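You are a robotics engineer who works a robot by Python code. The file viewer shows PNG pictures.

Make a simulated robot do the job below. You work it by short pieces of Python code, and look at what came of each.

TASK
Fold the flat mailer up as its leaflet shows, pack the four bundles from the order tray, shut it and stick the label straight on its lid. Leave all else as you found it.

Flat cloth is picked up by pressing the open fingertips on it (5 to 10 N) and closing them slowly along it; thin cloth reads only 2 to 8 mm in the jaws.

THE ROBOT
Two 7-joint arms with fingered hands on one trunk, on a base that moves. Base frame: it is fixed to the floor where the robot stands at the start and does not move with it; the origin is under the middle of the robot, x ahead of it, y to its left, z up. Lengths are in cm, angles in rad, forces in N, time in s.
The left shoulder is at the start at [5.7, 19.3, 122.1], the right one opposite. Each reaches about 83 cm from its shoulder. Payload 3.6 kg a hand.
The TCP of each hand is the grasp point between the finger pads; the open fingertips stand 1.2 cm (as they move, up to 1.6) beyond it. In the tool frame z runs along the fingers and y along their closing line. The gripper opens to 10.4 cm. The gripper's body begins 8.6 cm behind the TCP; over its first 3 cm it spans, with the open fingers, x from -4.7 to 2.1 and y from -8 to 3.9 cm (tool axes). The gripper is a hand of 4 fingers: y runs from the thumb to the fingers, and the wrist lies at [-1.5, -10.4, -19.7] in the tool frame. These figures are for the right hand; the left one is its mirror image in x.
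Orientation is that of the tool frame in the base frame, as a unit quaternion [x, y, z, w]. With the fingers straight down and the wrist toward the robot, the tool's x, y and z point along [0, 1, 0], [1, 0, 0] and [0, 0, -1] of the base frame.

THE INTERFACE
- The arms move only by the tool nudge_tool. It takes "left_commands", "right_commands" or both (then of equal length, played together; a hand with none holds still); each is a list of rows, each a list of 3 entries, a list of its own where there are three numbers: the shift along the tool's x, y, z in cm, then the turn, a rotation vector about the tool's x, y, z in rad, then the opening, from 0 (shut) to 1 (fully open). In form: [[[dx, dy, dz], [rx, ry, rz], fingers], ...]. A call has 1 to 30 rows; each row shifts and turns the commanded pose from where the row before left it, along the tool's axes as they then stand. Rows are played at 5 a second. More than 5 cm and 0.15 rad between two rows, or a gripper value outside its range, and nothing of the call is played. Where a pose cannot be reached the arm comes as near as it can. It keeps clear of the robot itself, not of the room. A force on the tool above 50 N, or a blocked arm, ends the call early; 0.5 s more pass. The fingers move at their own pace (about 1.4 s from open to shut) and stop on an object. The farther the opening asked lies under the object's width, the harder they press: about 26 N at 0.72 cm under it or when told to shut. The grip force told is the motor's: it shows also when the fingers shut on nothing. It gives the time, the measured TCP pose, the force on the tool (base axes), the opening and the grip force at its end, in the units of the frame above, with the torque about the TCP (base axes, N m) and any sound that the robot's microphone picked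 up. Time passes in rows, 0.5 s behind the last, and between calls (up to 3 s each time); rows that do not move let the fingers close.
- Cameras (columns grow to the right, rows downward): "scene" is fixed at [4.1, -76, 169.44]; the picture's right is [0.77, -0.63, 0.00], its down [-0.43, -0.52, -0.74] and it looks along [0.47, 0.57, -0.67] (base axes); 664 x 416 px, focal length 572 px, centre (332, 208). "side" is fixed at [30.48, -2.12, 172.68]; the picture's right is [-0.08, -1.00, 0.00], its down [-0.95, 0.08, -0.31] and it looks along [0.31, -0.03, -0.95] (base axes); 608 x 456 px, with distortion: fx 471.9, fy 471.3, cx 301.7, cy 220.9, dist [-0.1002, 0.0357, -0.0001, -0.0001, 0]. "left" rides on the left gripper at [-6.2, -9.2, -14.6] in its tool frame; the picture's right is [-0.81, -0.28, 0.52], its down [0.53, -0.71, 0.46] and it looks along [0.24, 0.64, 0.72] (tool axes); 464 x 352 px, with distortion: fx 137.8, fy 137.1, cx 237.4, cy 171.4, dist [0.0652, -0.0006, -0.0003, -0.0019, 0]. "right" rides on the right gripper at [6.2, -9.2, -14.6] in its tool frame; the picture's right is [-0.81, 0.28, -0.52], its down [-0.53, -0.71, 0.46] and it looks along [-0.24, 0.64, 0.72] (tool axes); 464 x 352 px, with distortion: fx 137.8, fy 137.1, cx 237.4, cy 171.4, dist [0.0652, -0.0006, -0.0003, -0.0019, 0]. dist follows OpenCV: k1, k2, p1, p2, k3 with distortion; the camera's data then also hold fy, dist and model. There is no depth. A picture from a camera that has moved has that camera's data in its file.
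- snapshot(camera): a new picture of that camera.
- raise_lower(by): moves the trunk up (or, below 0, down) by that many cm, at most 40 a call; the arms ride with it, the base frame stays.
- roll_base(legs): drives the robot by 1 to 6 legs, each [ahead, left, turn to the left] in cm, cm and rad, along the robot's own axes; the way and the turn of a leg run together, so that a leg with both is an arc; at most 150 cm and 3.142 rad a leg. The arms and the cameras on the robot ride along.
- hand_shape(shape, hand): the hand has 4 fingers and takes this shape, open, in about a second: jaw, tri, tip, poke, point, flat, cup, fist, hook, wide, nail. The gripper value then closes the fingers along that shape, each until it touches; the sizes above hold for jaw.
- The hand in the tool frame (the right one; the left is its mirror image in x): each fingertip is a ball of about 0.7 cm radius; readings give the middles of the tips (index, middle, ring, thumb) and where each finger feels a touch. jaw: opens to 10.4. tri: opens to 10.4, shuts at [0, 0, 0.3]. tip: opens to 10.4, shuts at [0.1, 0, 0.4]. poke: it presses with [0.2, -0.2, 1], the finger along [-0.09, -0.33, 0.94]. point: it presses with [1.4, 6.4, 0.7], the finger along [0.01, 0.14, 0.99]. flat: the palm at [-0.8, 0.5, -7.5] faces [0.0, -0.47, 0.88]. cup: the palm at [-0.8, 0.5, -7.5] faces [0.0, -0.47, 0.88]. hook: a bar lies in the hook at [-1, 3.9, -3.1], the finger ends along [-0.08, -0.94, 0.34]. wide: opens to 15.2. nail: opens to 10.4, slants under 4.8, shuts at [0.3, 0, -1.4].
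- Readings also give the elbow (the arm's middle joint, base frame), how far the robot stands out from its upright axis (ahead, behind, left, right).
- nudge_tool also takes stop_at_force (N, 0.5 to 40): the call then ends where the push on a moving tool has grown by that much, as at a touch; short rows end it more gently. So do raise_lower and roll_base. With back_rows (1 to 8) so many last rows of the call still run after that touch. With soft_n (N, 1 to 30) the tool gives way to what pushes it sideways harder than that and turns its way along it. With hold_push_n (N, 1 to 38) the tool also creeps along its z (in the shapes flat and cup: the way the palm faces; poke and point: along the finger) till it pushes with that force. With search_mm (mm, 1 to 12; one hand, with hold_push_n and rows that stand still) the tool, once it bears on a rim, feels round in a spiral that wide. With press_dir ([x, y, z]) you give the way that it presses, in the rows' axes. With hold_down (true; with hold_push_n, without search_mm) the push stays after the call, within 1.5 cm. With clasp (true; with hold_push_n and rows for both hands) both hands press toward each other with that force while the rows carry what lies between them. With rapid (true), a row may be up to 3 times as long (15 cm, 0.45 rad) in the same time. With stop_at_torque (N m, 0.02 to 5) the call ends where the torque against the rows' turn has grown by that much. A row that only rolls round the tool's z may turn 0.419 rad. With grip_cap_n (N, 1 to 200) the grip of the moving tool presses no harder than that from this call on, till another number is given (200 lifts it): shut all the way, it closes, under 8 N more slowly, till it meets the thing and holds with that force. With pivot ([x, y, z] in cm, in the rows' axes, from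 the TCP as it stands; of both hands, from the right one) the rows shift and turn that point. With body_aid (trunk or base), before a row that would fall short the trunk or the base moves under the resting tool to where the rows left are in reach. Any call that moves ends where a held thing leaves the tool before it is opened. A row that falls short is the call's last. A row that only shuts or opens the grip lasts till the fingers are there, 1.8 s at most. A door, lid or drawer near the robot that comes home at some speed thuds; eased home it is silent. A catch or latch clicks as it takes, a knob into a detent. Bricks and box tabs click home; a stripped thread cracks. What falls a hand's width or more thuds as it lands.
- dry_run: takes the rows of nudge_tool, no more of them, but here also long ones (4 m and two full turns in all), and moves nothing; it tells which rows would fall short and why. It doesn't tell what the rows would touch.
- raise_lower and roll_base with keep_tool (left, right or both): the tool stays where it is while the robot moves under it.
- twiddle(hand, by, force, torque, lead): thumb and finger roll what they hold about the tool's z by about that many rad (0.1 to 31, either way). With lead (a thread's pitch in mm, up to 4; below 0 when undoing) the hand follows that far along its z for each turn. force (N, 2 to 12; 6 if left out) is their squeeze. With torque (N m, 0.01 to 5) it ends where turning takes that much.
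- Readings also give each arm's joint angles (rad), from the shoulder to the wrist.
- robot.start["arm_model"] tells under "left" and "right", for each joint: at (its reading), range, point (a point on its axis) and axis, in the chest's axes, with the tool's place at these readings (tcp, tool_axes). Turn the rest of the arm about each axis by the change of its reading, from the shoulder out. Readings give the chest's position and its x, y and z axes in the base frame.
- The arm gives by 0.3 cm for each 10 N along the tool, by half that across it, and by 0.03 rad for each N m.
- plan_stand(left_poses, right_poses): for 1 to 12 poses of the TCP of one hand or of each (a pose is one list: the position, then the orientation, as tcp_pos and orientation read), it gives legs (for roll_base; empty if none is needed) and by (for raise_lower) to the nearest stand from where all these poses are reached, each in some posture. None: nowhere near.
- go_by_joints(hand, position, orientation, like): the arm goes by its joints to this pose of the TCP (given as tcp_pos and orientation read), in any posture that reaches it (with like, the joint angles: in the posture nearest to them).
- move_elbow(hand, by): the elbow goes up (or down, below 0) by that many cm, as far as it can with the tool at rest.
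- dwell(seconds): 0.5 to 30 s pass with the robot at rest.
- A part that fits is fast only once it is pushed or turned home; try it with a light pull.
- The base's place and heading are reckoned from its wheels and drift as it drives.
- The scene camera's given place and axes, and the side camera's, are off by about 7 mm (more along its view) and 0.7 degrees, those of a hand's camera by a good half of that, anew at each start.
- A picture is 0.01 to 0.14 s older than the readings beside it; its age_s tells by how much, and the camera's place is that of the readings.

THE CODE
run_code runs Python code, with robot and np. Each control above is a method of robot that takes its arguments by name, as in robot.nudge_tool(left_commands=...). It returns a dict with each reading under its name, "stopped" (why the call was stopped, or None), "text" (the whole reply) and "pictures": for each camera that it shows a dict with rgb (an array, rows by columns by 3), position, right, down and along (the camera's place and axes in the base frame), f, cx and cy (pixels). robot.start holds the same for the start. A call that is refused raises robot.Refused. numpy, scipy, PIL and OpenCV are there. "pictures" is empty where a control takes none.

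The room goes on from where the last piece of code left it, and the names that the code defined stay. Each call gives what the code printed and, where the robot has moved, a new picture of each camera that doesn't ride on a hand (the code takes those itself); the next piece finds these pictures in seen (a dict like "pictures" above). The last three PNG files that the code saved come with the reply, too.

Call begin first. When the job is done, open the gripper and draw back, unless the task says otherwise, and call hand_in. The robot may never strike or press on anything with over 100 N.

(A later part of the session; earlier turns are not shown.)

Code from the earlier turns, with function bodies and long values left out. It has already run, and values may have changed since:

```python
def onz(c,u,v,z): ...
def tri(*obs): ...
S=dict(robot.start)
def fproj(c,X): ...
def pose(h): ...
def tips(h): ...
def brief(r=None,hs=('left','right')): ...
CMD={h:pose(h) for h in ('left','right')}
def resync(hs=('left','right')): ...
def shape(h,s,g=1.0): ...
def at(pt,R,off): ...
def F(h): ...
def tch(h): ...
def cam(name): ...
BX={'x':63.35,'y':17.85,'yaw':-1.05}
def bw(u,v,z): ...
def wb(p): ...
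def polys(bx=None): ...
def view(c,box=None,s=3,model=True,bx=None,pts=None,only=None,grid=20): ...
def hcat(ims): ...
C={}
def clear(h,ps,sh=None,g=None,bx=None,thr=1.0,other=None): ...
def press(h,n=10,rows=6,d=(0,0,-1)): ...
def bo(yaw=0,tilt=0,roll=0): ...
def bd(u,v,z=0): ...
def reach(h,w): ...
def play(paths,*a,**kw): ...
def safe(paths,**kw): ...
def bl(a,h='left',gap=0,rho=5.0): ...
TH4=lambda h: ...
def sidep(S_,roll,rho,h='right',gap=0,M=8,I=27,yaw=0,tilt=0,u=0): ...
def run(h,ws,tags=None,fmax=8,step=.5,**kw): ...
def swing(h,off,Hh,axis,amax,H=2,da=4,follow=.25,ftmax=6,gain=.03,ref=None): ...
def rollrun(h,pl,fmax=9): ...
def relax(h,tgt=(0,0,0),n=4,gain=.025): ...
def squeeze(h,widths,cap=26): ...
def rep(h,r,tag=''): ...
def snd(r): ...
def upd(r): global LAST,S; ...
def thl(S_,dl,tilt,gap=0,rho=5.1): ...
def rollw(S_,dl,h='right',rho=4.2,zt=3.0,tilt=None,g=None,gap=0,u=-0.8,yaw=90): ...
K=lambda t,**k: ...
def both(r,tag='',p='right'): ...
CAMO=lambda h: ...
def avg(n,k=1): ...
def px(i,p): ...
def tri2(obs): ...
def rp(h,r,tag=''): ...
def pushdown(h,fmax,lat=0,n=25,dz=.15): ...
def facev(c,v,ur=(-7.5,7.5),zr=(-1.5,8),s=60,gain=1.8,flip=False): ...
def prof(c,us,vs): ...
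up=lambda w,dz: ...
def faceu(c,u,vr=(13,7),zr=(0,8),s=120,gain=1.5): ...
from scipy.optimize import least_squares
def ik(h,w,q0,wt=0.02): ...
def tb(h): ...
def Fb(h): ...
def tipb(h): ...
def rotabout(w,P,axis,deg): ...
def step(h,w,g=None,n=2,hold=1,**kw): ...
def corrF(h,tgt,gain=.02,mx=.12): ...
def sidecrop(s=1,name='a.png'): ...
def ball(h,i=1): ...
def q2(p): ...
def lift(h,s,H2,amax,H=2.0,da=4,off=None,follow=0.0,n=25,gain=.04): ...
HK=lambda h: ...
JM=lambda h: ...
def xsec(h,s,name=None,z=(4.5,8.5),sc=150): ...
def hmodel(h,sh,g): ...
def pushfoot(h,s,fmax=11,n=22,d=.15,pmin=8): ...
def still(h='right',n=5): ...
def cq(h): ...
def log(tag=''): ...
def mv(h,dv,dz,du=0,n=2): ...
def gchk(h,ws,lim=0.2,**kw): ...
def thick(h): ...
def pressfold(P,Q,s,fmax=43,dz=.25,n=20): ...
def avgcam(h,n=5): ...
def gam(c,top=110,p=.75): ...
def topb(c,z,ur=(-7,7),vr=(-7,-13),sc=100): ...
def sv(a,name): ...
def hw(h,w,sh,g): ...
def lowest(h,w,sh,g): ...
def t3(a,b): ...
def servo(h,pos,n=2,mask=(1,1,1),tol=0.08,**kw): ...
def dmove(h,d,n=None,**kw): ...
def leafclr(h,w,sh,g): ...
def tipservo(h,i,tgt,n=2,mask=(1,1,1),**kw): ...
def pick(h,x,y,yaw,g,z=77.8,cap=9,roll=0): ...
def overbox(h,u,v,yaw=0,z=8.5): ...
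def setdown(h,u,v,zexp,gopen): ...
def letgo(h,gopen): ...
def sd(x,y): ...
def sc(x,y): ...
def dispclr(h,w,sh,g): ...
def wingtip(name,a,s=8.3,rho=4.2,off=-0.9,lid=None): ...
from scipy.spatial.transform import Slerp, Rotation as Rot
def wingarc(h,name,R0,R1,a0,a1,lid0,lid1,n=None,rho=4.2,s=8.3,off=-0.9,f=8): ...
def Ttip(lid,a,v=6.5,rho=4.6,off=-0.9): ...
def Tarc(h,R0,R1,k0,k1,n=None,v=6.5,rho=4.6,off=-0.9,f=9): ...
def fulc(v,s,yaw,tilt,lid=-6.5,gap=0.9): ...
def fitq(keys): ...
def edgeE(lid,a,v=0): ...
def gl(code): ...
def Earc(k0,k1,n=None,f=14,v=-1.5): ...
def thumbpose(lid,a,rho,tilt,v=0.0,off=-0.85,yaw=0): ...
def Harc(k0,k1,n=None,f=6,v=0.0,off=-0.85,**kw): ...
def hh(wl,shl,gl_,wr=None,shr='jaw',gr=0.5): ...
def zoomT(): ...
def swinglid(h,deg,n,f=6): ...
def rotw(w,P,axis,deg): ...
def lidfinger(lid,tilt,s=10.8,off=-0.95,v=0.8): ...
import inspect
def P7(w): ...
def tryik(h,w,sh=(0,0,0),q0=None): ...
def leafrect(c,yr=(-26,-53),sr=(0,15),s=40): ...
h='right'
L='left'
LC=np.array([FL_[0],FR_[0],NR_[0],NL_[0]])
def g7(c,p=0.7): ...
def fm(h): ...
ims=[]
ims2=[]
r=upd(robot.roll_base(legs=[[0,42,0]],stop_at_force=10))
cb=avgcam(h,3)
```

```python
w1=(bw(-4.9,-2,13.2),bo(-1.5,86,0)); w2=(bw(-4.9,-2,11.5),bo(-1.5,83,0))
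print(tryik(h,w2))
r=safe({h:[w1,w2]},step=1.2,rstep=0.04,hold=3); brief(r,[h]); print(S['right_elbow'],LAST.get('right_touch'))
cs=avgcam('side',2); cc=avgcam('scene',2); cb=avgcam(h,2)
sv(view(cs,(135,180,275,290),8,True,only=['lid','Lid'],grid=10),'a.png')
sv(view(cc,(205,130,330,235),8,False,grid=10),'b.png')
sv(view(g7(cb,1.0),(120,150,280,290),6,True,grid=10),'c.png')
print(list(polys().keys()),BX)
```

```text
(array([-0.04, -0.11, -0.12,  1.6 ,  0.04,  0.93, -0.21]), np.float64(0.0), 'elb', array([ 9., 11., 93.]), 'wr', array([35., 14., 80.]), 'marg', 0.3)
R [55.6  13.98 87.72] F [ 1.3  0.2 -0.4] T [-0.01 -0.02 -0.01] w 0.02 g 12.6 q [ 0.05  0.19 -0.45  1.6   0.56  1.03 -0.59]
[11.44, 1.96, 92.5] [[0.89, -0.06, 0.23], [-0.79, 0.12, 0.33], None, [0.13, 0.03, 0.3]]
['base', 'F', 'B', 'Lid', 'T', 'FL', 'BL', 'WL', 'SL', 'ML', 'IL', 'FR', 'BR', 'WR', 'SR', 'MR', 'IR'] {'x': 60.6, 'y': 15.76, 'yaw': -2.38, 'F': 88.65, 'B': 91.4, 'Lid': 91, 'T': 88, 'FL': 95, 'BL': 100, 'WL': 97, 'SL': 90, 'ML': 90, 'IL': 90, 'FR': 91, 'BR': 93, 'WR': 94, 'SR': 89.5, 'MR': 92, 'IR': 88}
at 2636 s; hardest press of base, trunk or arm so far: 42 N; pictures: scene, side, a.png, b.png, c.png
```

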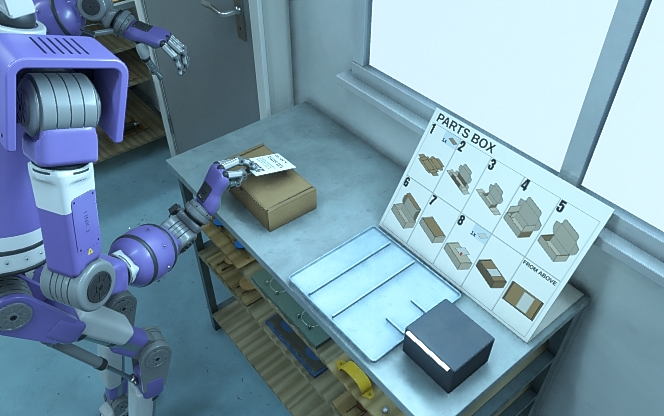

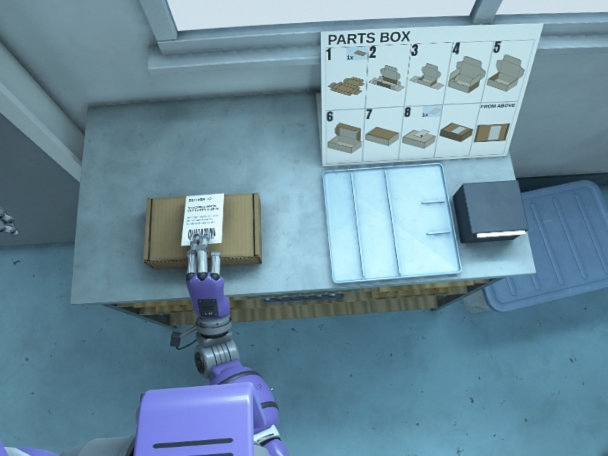

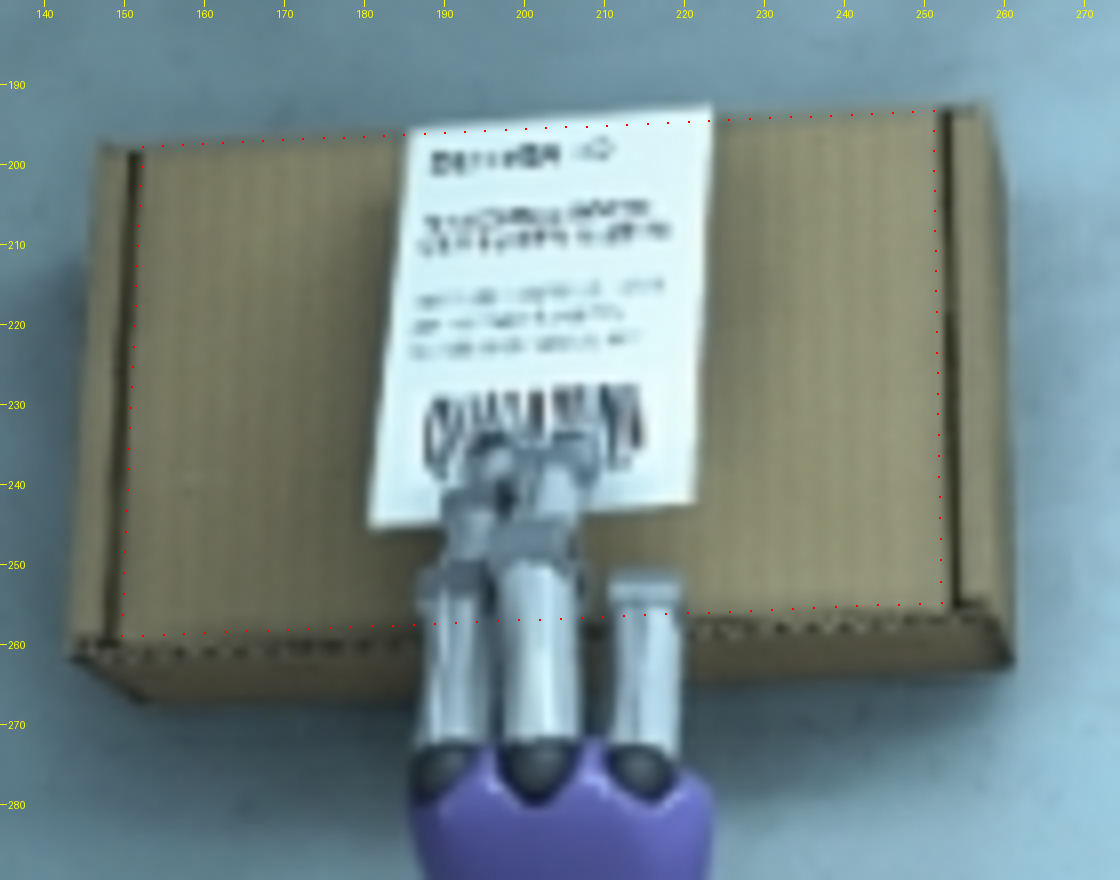

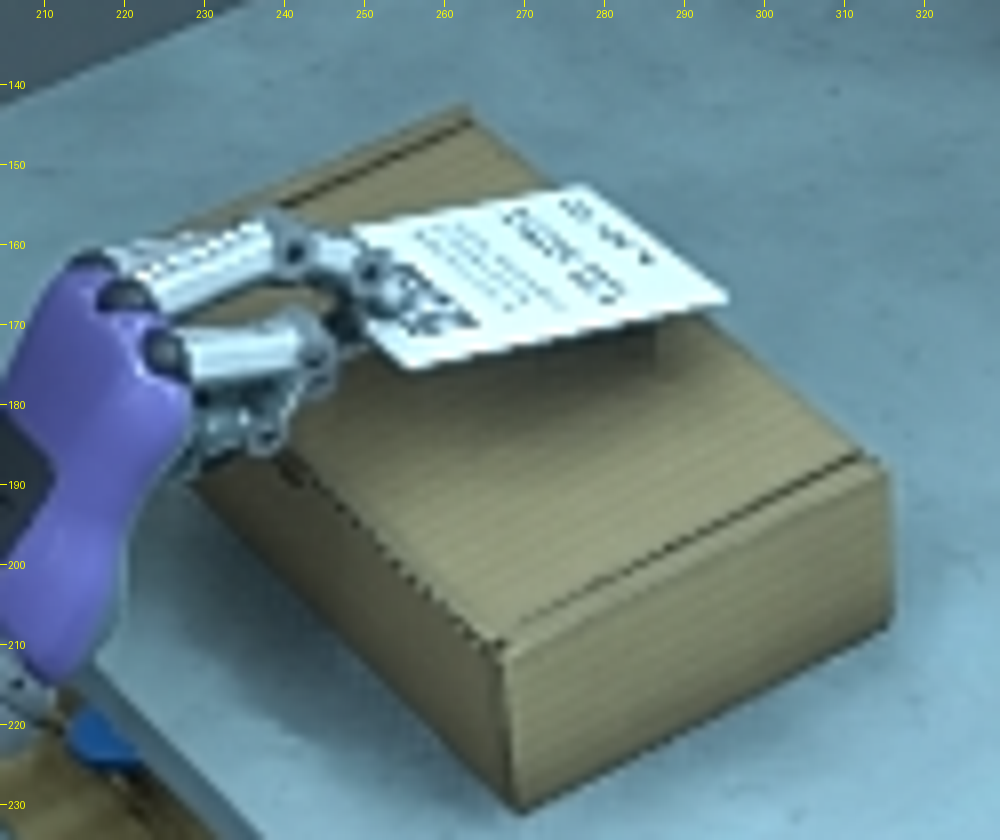

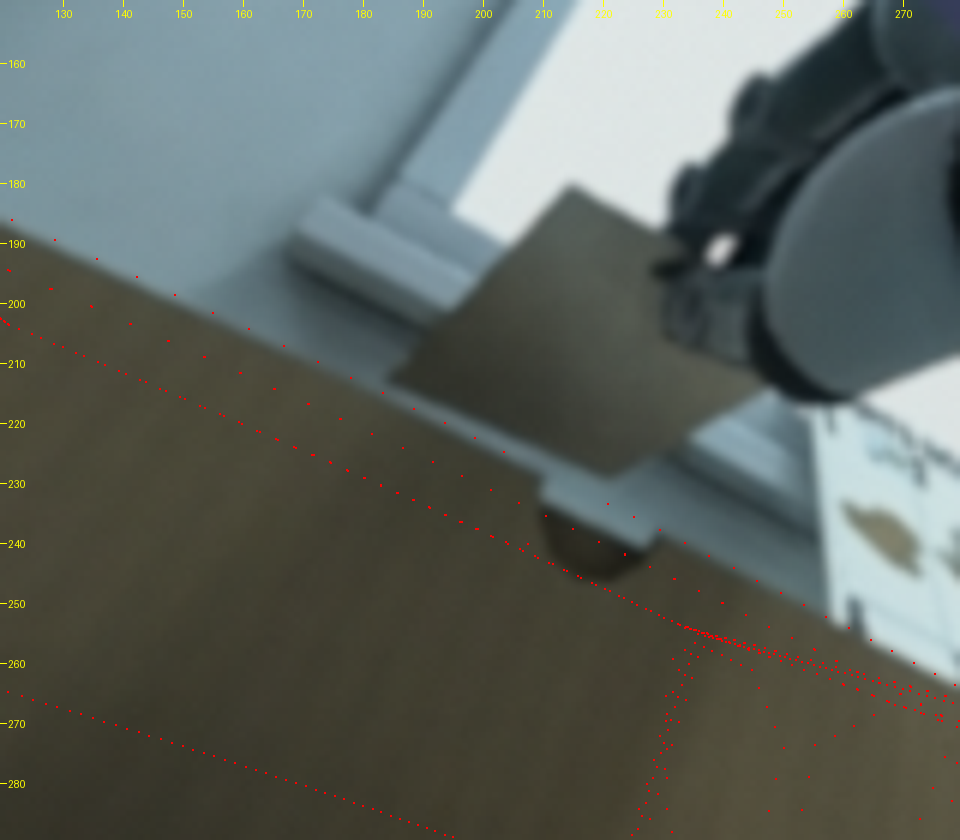

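```python
from scipy.ndimage import map_coordinates
def lum(c): return np.asarray(c.get('f32',c['rgb']),float).mean(2)
def labR(p): return Rot.from_euler('z',BX['yaw']+p[3],degrees=True)*Rot.from_euler('y',p[4],degrees=True)*Rot.from_euler('x',p[5],degrees=True)
def labpts(p,ab,sz=(11.5,7.65)):
    # p: centre u,v,z (box), yaw (to box), pitch (far end down +), roll ; ab in [-1,1]^2
    ab=np.atleast_2d(ab); return bw(p[0],p[1],p[2])+labR(p).apply(np.c_[ab[:,0]*sz[0]/2,ab[:,1]*sz[1]/2,np.zeros(len(ab))])
CORN=np.array([(1,1),(1,-1),(-1,-1),(-1,1)],float)
def edgeobs(c,p,sz,rng=2.5,n=14):
    I=lum(c); out=[]; ctr=fproj(c,labpts(p,[0,0],sz))[0]
    for a,b in zip(CORN,np.roll(CORN,-1,0)):
        A,B_=fproj(c,labpts(p,np.array([a,b]),sz)); t=(B_-A)/np.linalg.norm(B_-A); nn=np.array([-t[1],t[0]])
        if nn@((A+B_)/2-ctr)<0: nn=-nn
        for s in np.linspace(.08,.92,n):
            ab=a+(b-a)*s; P=fproj(c,labpts(p,ab,sz))[0]; ds=np.arange(-rng-1.5,rng+1.51,0.1)
            pr=np.mean([map_coordinates(I,[(P[1]+ds*nn[1]+k*t[1]),(P[0]+ds*nn[0]+k*t[0])],order=1) for k in (-.7,0,.7)],0)
            gr=pr[:-10]-pr[10:]; dd=ds[5:-5]; i=np.argmax(gr)
            if gr[i]<35 or i<3 or i>len(gr)-4: continue
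            hi=pr[max(0,i+5-15)]; lo=pr[min(len(pr)-1,i+5+15)]
            if hi<200: continue
            w_=np.clip(gr-0.5*gr[i],0,None)*(np.abs(dd-dd[i])<1.5); d=(w_*dd).sum()/w_.sum()
            out.append((ab,P+nn*d,nn))
    return out
def labfit(cams,p0,sz=(11.5,7.65),freesz=False,fixed={}):
    x=np.r_[p0,sz].astype(float)
    for it,rng in enumerate((3,1.5,1.0)):
        obs=[(c,edgeobs(c,x[:6],x[6:],rng)) for c in cams]
        def res(x):
            rr=[]
            for c,o in obs:
                if not o: continue
                uv=fproj(c,labpts(x[:6],np.array([k[0] for k in o]),x[6:])); rr+=list(((uv-np.array([k[1] for k in o]))*np.array([k[2] for k in o])).sum(1))
            rr+=list((x[6:]-np.array(sz))*(0.1 if freesz else 30))
            for k,v in fixed.items(): rr.append((x[k]-v)*30)
            return np.array(rr)
        s=least_squares(res,x,loss='soft_l1',f_scale=0.2); x=s.x
    print('label u,v,z,yaw,pitch,roll,size',x.round(2),'n',[len(o) for c,o in obs],'rms',np.sqrt(np.mean(s.fun**2)).round(2))
    print(' corners',[wb(k).round(2).tolist() for k in labpts(x[:6],CORN,x[6:])])
    return x
print([wb(tri((cs,*a),(cc,*b))[0]).round(2) for a,b in (((185.5,195.5),(277.3,152.3)),((223.3,192.5),(296,167)),((221.2,242.5),(256,175.8)))])
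print('box',[ (wb(t[0]).round(2),t[1]) for t in [tri((cs,*a),(cc,*b)) for a,b in (((146.7,197.3),(262.5,142.3)),((258,192),(315.3,188.3)),((259.3,256.3),(267.3,211)))]])
x=labfit([cs,cc],[0.3,-1.9,10.7,0,13,0],freesz=True)
x1=labfit([cs,cc],x[:6])
# seams of the lid in the side picture
I=lum(cs)
def seam(c,v0,z=6.45,us=np.linspace(-5.5,6,20)):
    I=lum(c); out=[]
    for u in us:
        vs=np.arange(v0-.6,v0+.6,0.01); uv=fproj(c,np.array([bw(u,v,z) for v in vs])); pr=map_coordinates(I,[uv[:,1],uv[:,0]],order=3)
        w_=np.clip(np.percentile(pr,40)-pr,0,None); out.append((w_*vs).sum()/w_.sum())
    k=np.polyfit(us,out,1); return round(float(k[1]),2),round(float(np.degrees(k[0])),2)
print('seams',seam(cs,10.4),seam(cs,-10.4))
sv(hcat([view(cs,(165,180,245,260),7,False,pts=labpts(x1[:6],CORN),grid=10),view(cc,(230,130,310,210),7,False,pts=labpts(x1[:6],CORN),grid=10)]),'a.png')
print(tb(h) if 0 else wb(pose(h)[0]))
```

```text
[array([5.6 , 2.66, 9.06]), array([ 5.88, -4.9 ,  9.06]), array([-5.18, -5.08, 11.95])]
box [(array([ 6.58, 11.31,  6.67]), [0.0, 0.0]), (array([  6.63, -11.59,   6.54]), [0.06, 0.06]), (array([ -6.88, -11.69,   6.93]), [0.02, 0.02])]
label u,v,z,yaw,pitch,roll,size [ 0.21 -1.22 10.48  0.46 14.65 -1.86 11.39  7.64] n [47, 41] rms 0.15
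 corners [[5.66, 2.64, 8.92], [5.78, -4.99, 9.16], [-5.24, -5.08, 12.04], [-5.37, 2.55, 11.81]]
label u,v,z,yaw,pitch,roll,size [ 0.2  -1.22 10.49  0.6  15.15 -1.81 11.5   7.65] n [47, 41] rms 0.16
 corners [[5.68, 2.66, 8.87], [5.82, -4.98, 9.1], [-5.28, -5.1, 12.11], [-5.42, 2.54, 11.88]]
seams (10.36, 0.43) (-10.57, 0.33)
[-4.92 -1.99 11.72]
at 2636 s; hardest press of base, trunk or arm so far: 42 N; pictures: a.png
```

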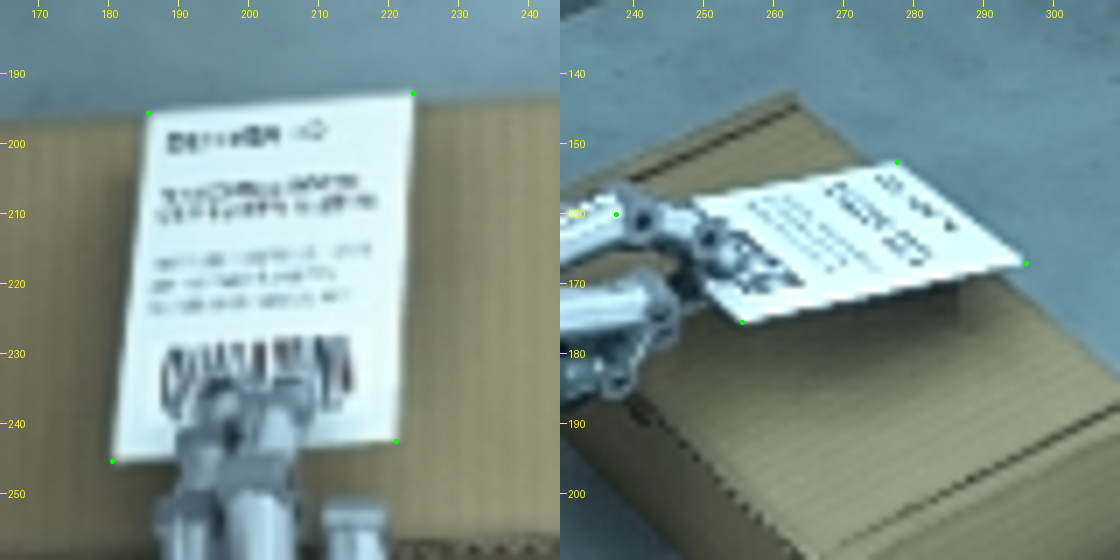

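```python
w=CMD[h]; P=pose(h)[0]
w=rotw(w,P,bd(1,0,0),1.8); w=rotw(w,P,bd(0,1,0),-1.0); w=(w[0]+bd(0,-0.9,-1.0),w[1])
r=step(h,w,n=4,hold=3)
shape(L,'poke',0.0); print(S['left_fingertips'],S['left_gripper_width'])
RP=bo(-65,20,0); PKL=np.array([-0.2,-0.2,1.0])
wl1=at(bw(4.3,8,18),RP,PKL); wl2=at(bw(4.3,-2.85,11),RP,PKL); wl3=at(bw(4.3,-2.85,6.8),RP,PKL)
for k in (wl1,wl2,wl3): print(tryik(L,k),reach(L,k))
print(play({L:[wl1,wl2,wl3]},dry=True))
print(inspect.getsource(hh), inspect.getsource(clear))
```

```text
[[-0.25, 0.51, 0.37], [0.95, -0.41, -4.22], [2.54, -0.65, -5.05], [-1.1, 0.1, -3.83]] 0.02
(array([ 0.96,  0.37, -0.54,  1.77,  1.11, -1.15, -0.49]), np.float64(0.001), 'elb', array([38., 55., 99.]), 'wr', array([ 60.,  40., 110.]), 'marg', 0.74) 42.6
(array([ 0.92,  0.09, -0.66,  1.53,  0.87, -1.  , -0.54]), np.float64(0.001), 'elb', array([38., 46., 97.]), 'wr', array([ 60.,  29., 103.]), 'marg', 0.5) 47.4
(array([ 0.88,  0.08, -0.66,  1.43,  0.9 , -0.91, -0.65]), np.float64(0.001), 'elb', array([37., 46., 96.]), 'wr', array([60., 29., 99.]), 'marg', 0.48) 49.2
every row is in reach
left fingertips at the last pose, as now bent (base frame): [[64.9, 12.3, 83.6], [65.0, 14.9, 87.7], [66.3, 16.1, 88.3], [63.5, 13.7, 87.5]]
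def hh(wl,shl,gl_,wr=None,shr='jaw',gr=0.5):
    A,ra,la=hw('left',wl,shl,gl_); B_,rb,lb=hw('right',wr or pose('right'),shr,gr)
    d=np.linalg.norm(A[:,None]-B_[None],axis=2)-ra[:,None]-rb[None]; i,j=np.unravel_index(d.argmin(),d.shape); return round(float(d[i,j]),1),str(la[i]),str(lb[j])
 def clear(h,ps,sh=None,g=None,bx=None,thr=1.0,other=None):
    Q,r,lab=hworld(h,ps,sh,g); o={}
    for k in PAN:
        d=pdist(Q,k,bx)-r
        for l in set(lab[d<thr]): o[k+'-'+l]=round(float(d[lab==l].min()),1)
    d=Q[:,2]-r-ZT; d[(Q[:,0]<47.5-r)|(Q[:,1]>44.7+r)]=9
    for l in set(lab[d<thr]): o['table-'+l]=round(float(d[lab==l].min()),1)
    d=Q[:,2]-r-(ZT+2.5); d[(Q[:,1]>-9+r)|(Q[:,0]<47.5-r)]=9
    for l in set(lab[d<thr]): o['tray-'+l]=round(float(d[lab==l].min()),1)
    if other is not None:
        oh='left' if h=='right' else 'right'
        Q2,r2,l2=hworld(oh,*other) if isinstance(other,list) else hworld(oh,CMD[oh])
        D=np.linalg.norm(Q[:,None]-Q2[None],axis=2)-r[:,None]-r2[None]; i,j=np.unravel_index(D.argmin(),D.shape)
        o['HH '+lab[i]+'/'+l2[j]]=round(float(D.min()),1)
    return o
at 2639 s; hardest press of base, trunk or arm so far: 42 N; pictures: scene, side
```

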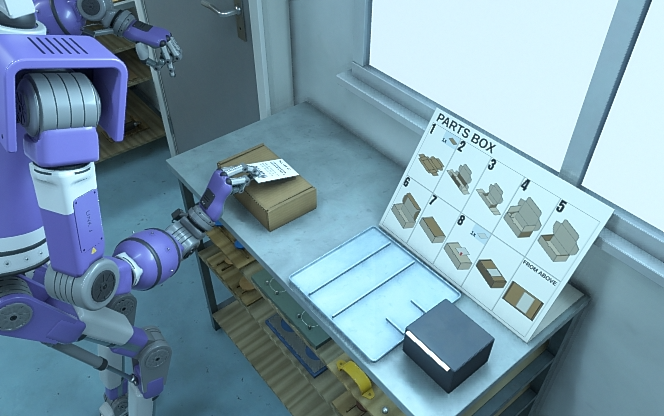

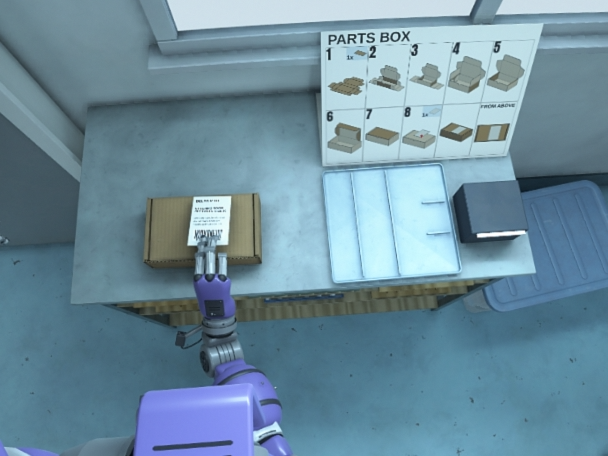

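```python
PKC=np.array([-0.25,0.51,0.37])
wl1=at(bw(4.3,9,16),RP,PKC)
r=safe({L:[wl1]},hold=2); brief(r)
cs=avgcam('side',2); cc=avgcam('scene',2); cl=avgcam(L,2)
x1=labfit([cs,cc],[0.2,-2.1,9.55,0.5,14,0],sz=(11.42,7.64))
print(wb(pose(h)[0]),LAST.get('right_touch'))
sv(hcat([view(cs,(165,180,245,260),7,False,pts=labpts(x1[:6],CORN),grid=10),view(cc,(230,130,310,210),7,False,pts=labpts(x1[:6],CORN),grid=10)]),'a.png')
sv(view(cl,None,2.5,False),'b.png')
```

```text
L [65.17 25.13 92.26] F [ 0.4 -1.   0.5] T [ 0.03 -0.03  0.  ] w 0.02 g 0.1 q [ 0.97  0.46 -0.64  1.73  1.19 -1.03 -0.53]
R [55.55 13.02 86.57] F [-0.8 -0.9 -0.5] T [-0.03 -0.01  0.02] w 0.02 g 12.0 q [ 0.07  0.2  -0.45  1.53  0.56  1.09 -0.53]
label u,v,z,yaw,pitch,roll,size [ 0.25 -2.21  9.3   0.33 15.48 -2.61 11.42  7.64] n [47, 39] rms 0.11
 corners [[5.68, 1.63, 7.61], [5.82, -6.0, 7.95], [-5.19, -6.06, 10.99], [-5.32, 1.57, 10.66]]
[-4.93 -2.95 10.57] [[0.83, 0.04, 0.31], [-1.06, 0.03, 0.27], None, [0.09, -0.03, 0.29]]
at 2642 s; hardest press of base, trunk or arm so far: 42 N; pictures: scene, side, a.png, b.png
```

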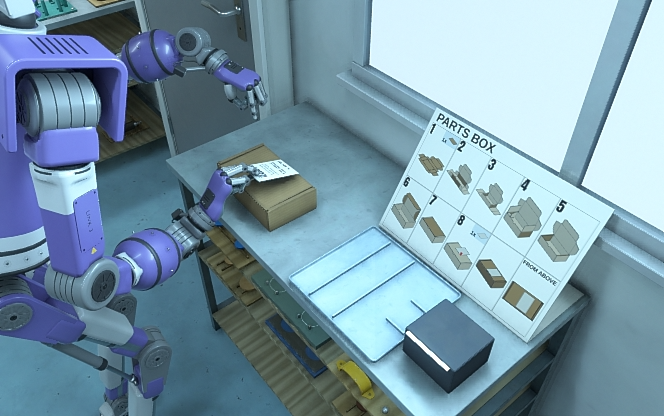

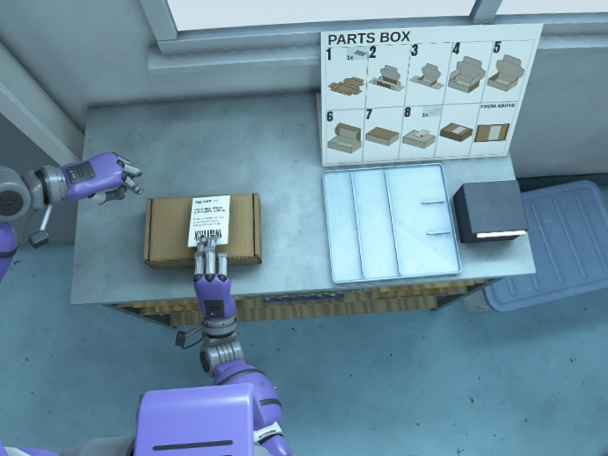

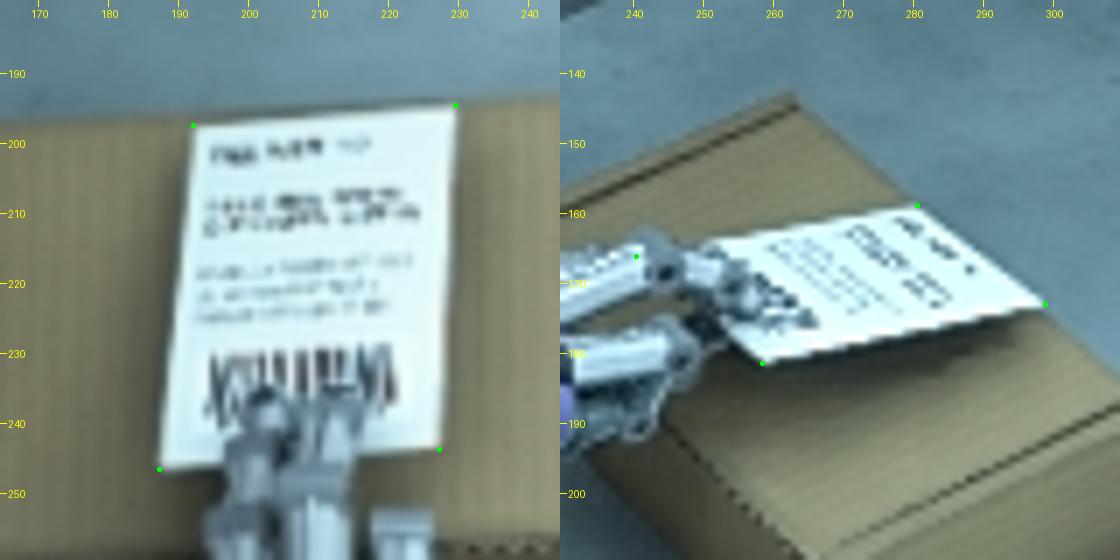

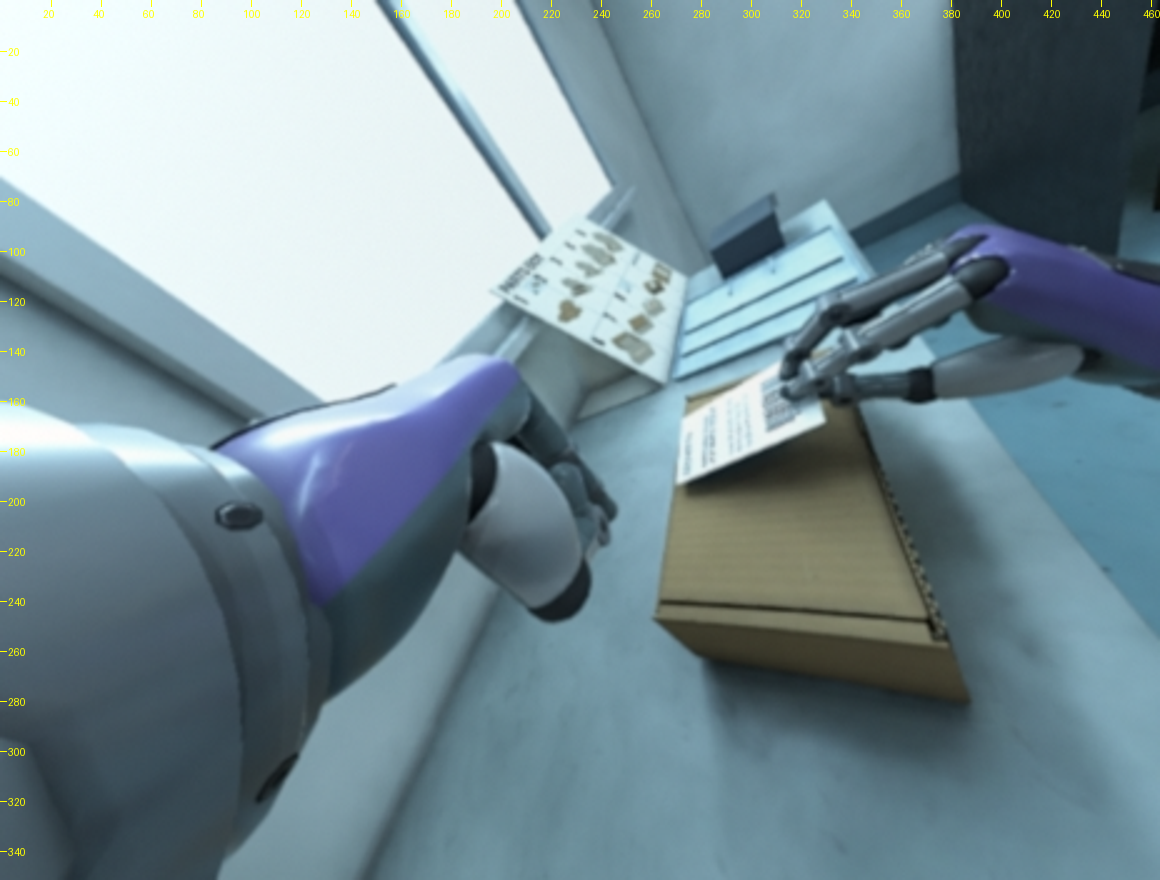

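```python
w=CMD[h]; w=(w[0]+bd(-0.1,0.07,-1.4),w[1])
r=step(h,w,n=7,hold=4); print(wb(pose(h)[0]),fm(h),LAST.get('right_touch'))
cs=avgcam('side',2); cc=avgcam('scene',2); cl=avgcam(L,2)
x1=labfit([cs,cc],[0.15,-2.1,8.05,0.5,14,0],sz=(11.42,7.64))
sv(hcat([view(cs,(165,180,245,260),7,False,pts=labpts(x1[:6],CORN),grid=10),view(cc,(230,140,310,220),7,False,pts=labpts(x1[:6],CORN),grid=10)]),'a.png')
sv(view(cl,(250,110,420,270),6,False),'b.png')
```

```text
[-4.94 -2.83  9.26] [ 0.  -0.1 -0.1] [[0.87, -0.03, 0.26], [-0.98, 0.11, 0.2], None, [0.12, 0.01, 0.31]]
label u,v,z,yaw,pitch,roll,size [ 0.27 -2.16  8.18  0.66 12.88 -2.78 11.42  7.64] n [47, 41] rms 0.12
 corners [[5.75, 1.72, 6.73], [5.92, -5.91, 7.09], [-5.21, -6.04, 9.63], [-5.38, 1.59, 9.27]]
at 2644 s; hardest press of base, trunk or arm so far: 42 N; pictures: scene, side, a.png, b.png
```

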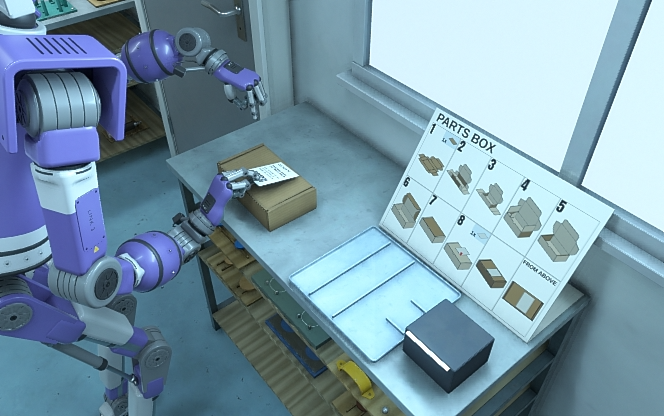

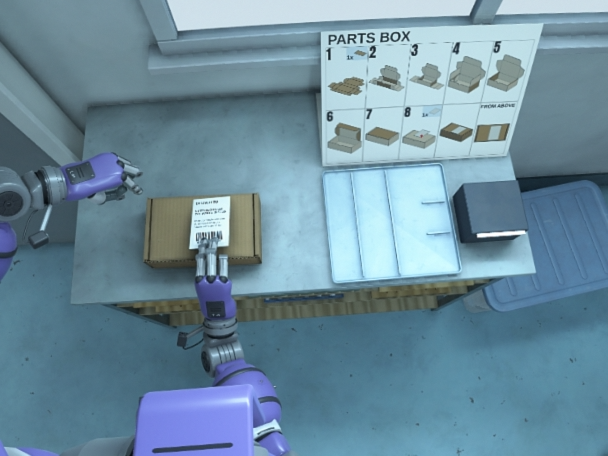

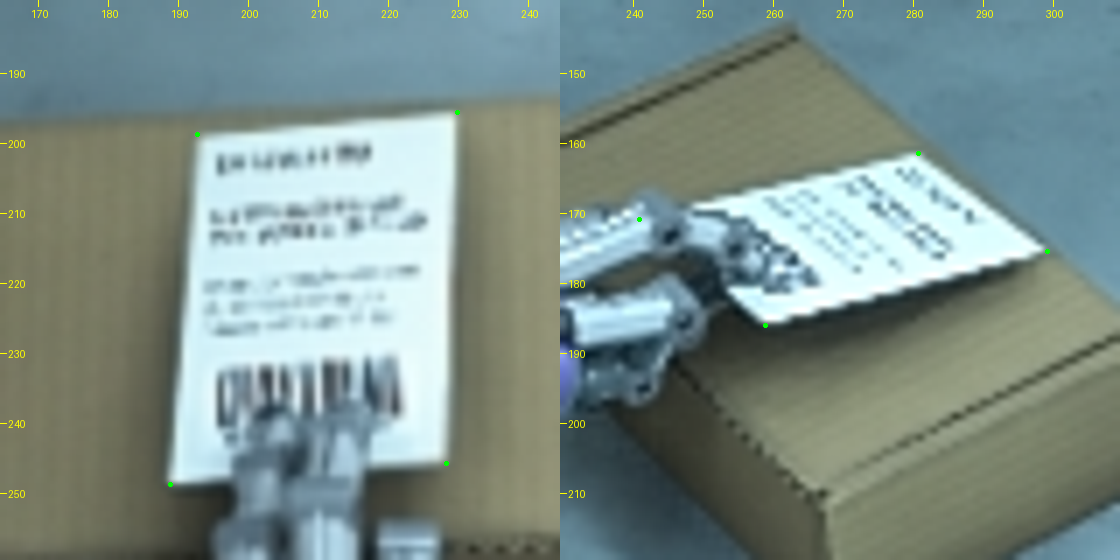

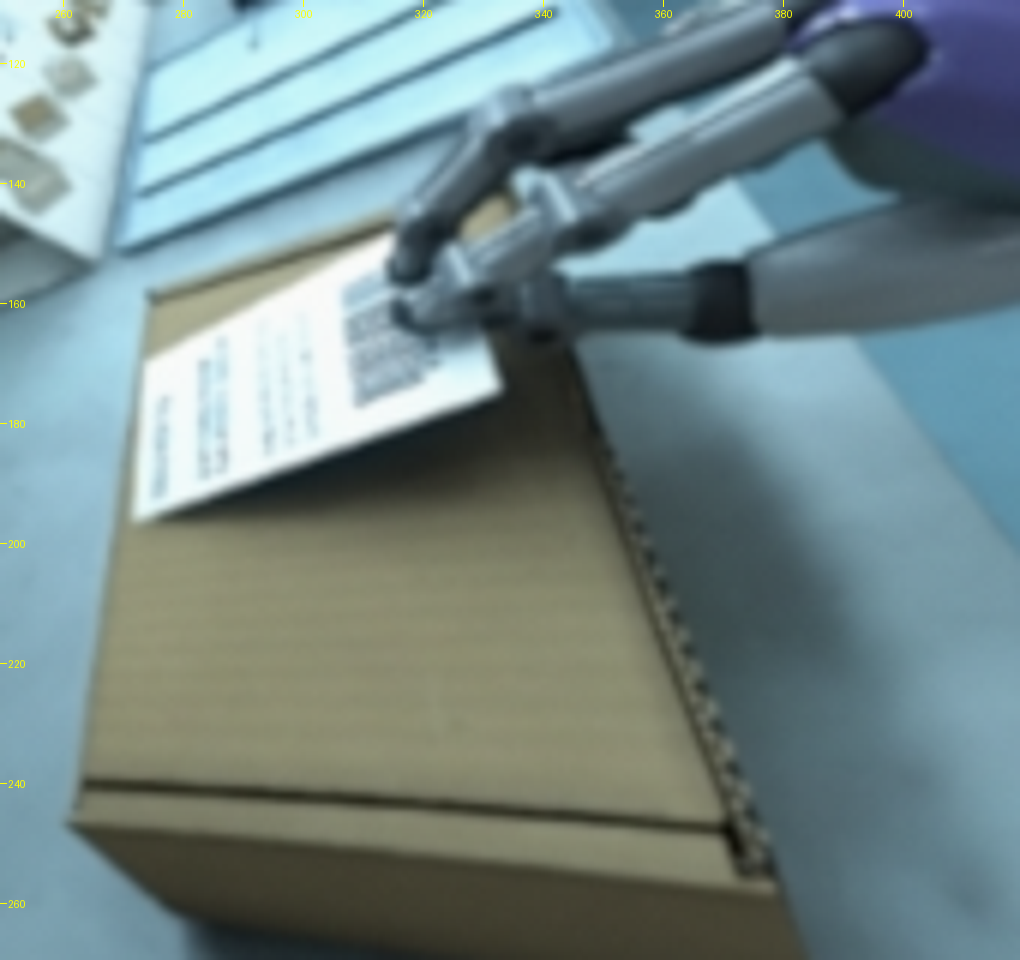

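```python
wl2=at(bw(4.35,-2.85,13),RP,PKC); wl3=at(bw(4.35,-2.85,9.0),RP,PKC)
r=safe({L:[wl2,wl3]},hold=2,step=2); print(servo(L,wl3[0]),wb(tips(L)[0]).round(2),fm(L))
cs=avgcam('side',2); cc=avgcam('scene',2); cl=avgcam(L,2)
x1=labfit([cs,cc],x1[:6],sz=(11.42,7.64))
T_=tips(L)[:1]
sv(hcat([view(cs,(165,175,245,255),7,False,pts=np.vstack([labpts(x1[:6],CORN),T_]),grid=10),view(cc,(235,130,315,210),7,False,pts=np.vstack([labpts(x1[:6],CORN),T_]),grid=10)]),'a.png')
sv(view(cl,(200,110,400,290),5,False),'b.png')
```

```text
[64.81 13.43 85.21] [ 4.18 -2.41  8.92] [0.6 0.1 0. ]
label u,v,z,yaw,pitch,roll,size [ 0.26 -2.12  8.17  1.29 12.6  -2.91 11.42  7.64] n [32, 31] rms 0.1
 corners [[5.7, 1.82, 6.73], [5.96, -5.81, 7.11], [-5.19, -6.06, 9.6], [-5.44, 1.57, 9.22]]
at 2648 s; hardest press of base, trunk or arm so far: 42 N; pictures: scene, side, a.png, b.png
```

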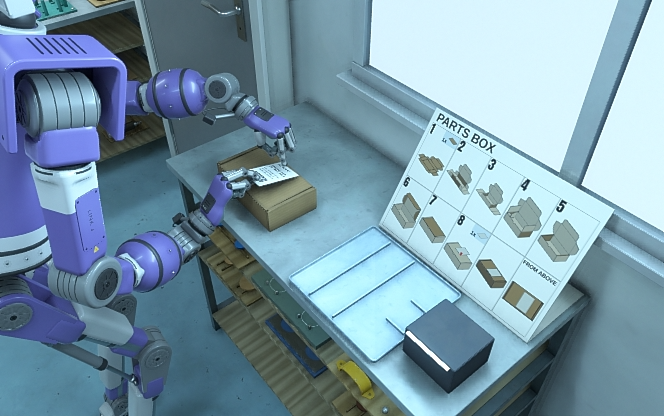

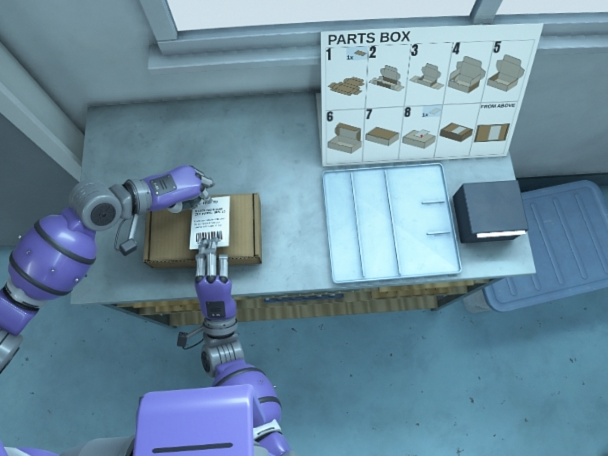

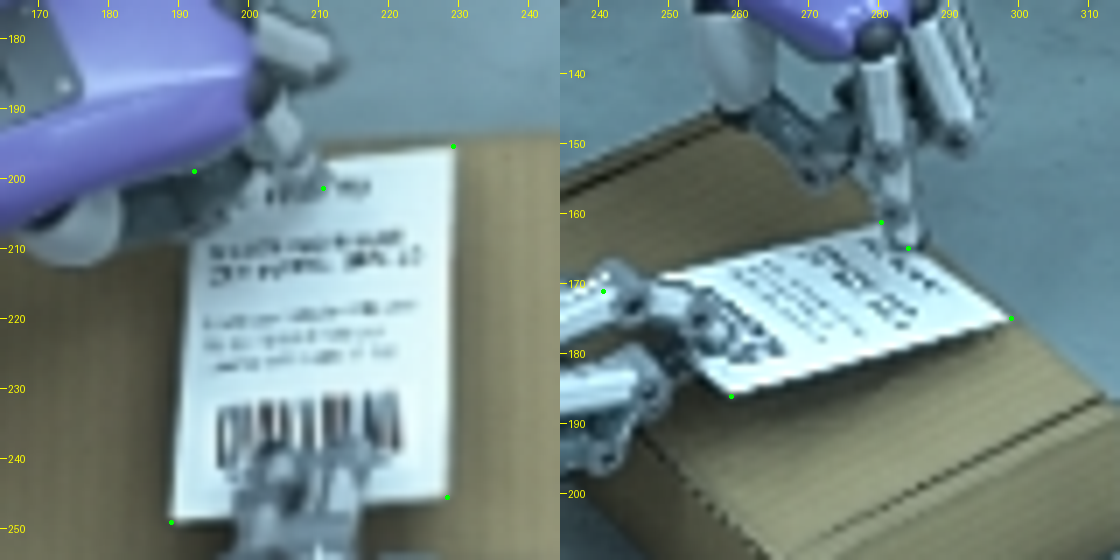

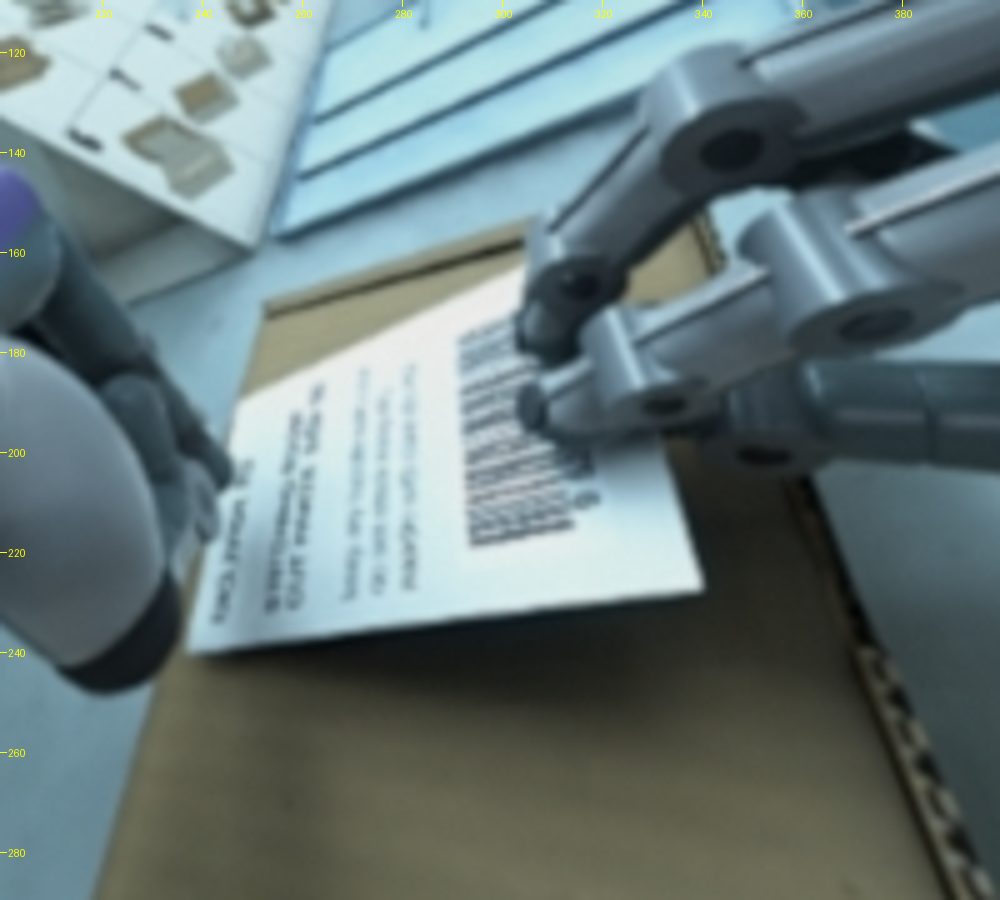

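```python
dmove(L,bd(0.05,-0.3,-0.6),n=2)
w=rotw(CMD[h],bw(0,-2.9,8),(0,0,1),-0.9); r=step(h,w,n=2,hold=1)
r=press(L,3,rows=10); print(wb(tips(L)[0]).round(2),fm(L),fm(h),tch(L))
cs=avgcam('side',2); cc=avgcam('scene',2); cl=avgcam(L,2)
x1=labfit([cs,cc],x1[:6],sz=(11.42,7.64))
print('seams',seam(cs,10.4,us=np.linspace(-5.5,-1,10)),seam(cs,-10.4))
sv(hcat([view(cs,(165,175,245,255),7,False,pts=np.vstack([labpts(x1[:6],CORN)]),grid=10),view(cc,(235,130,315,210),7,False,pts=np.vstack([labpts(x1[:6],CORN)]),grid=10)]),'a.png')
sv(view(cl,(200,110,400,290),5,False),'b.png')
```

```text
[ 4.16 -2.74  7.47] [-0.1 -0.2  1.1] [ 0.  -0.1 -0.1] [[64.65, 12.44, 82.87], None, None, None]
label u,v,z,yaw,pitch,roll,size [ 0.18 -2.    8.    0.77 13.26  0.94 11.42  7.64] n [31, 29] rms 0.11
 corners [[5.7, 1.9, 6.75], [5.78, -5.74, 6.63], [-5.34, -5.89, 9.25], [-5.41, 1.75, 9.37]]
seams (10.37, 0.48) (-10.57, 0.33)
at 2652 s; hardest press of base, trunk or arm so far: 42 N; pictures: scene, side, a.png, b.png
```

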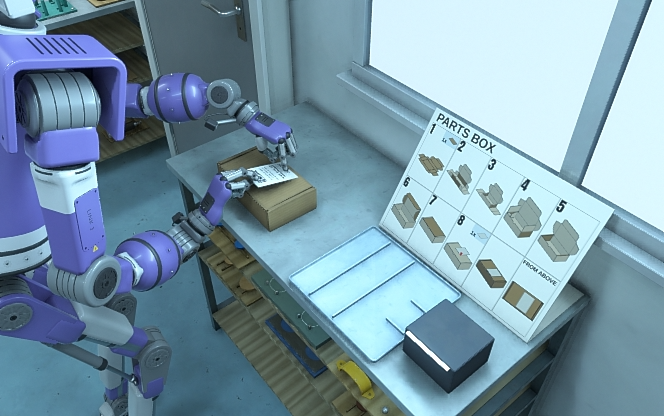

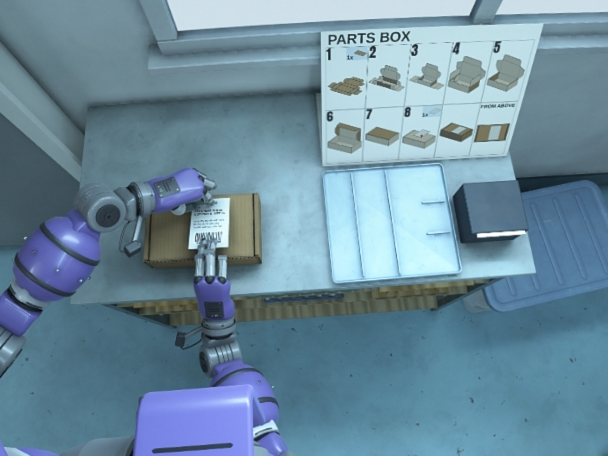

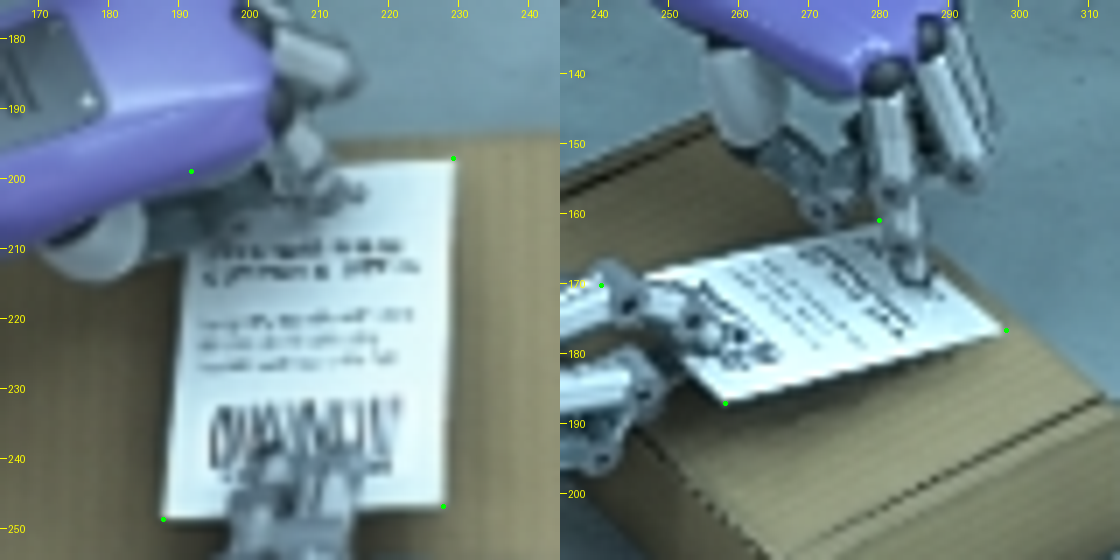

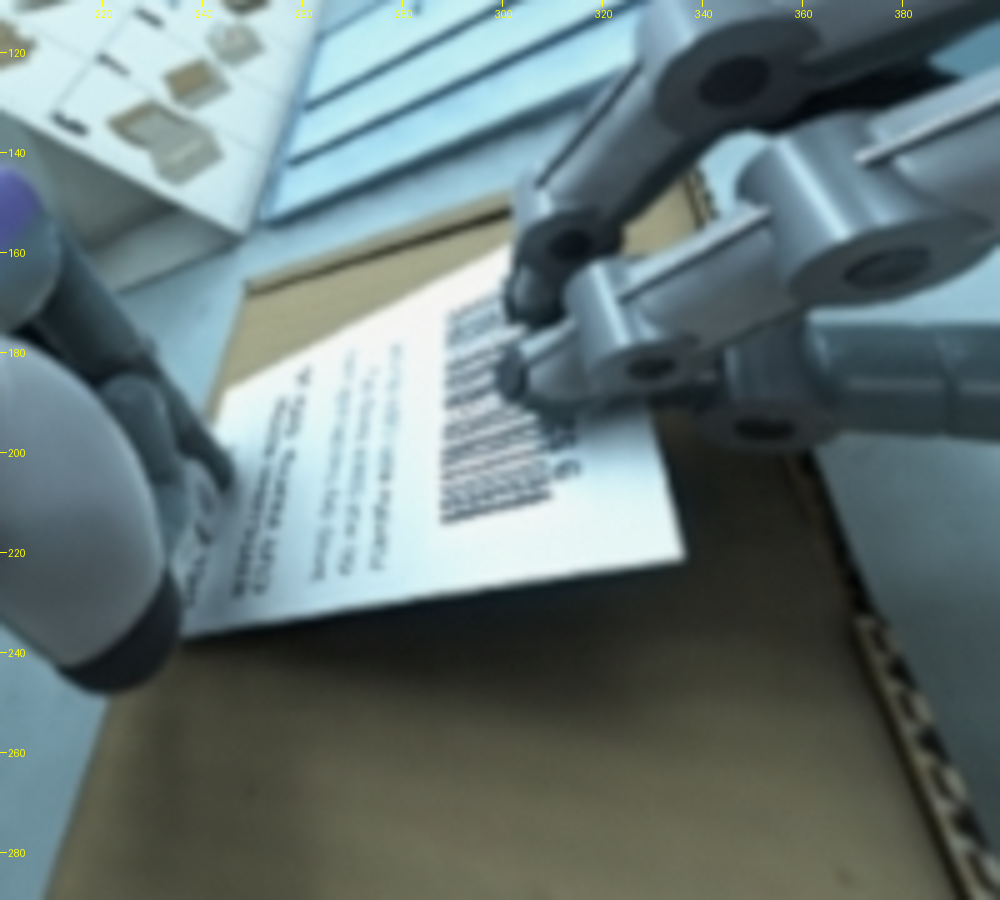

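```python
r=step(h,(CMD[h][0]+np.array([0,0,0.2]),CMD[h][1]),g=0.09,n=2,hold=5)
print(wb(pose(h)[0]).round(2),S['right_gripper_width'],S['right_grasp_force'],S['right_fingertips'],LAST.get('right_touch'),fm(h),'L',fm(L),wb(tips(L)[0]).round(2))
cs=avgcam('side',1); cc=avgcam('scene',1); cl=avgcam(L,1)
x1=labfit([cs,cc],x1[:6],sz=(11.42,7.64))
sv(view(cl,(200,110,400,290),5,False),'b.png'); sv(view(g7(cam(h)),(150,140,290,260),6,False),'a.png')
```

```text
[-4.99 -2.78  9.29] 0.79 0.1 [[0.94, 0.9, 0.48], [-0.95, 0.96, 0.33], [-2.58, -0.45, -6.57], [0.03, -1.15, 0.31]] [None, None, None, [0.04, -0.34, 0.28]] [0.2 0.4 0. ] L [ 0.3 -0.6  2.8] [ 4.16 -2.76  7.48]
label u,v,z,yaw,pitch,roll,size [ 0.18 -1.99  7.95  0.67 12.7   0.81 11.42  7.64] n [31, 30] rms 0.1
 corners [[5.71, 1.89, 6.75], [5.78, -5.75, 6.64], [-5.36, -5.88, 9.16], [-5.43, 1.76, 9.26]]
at 2654 s; hardest press of base, trunk or arm so far: 42 N; pictures: scene, side, b.png, a.png
```

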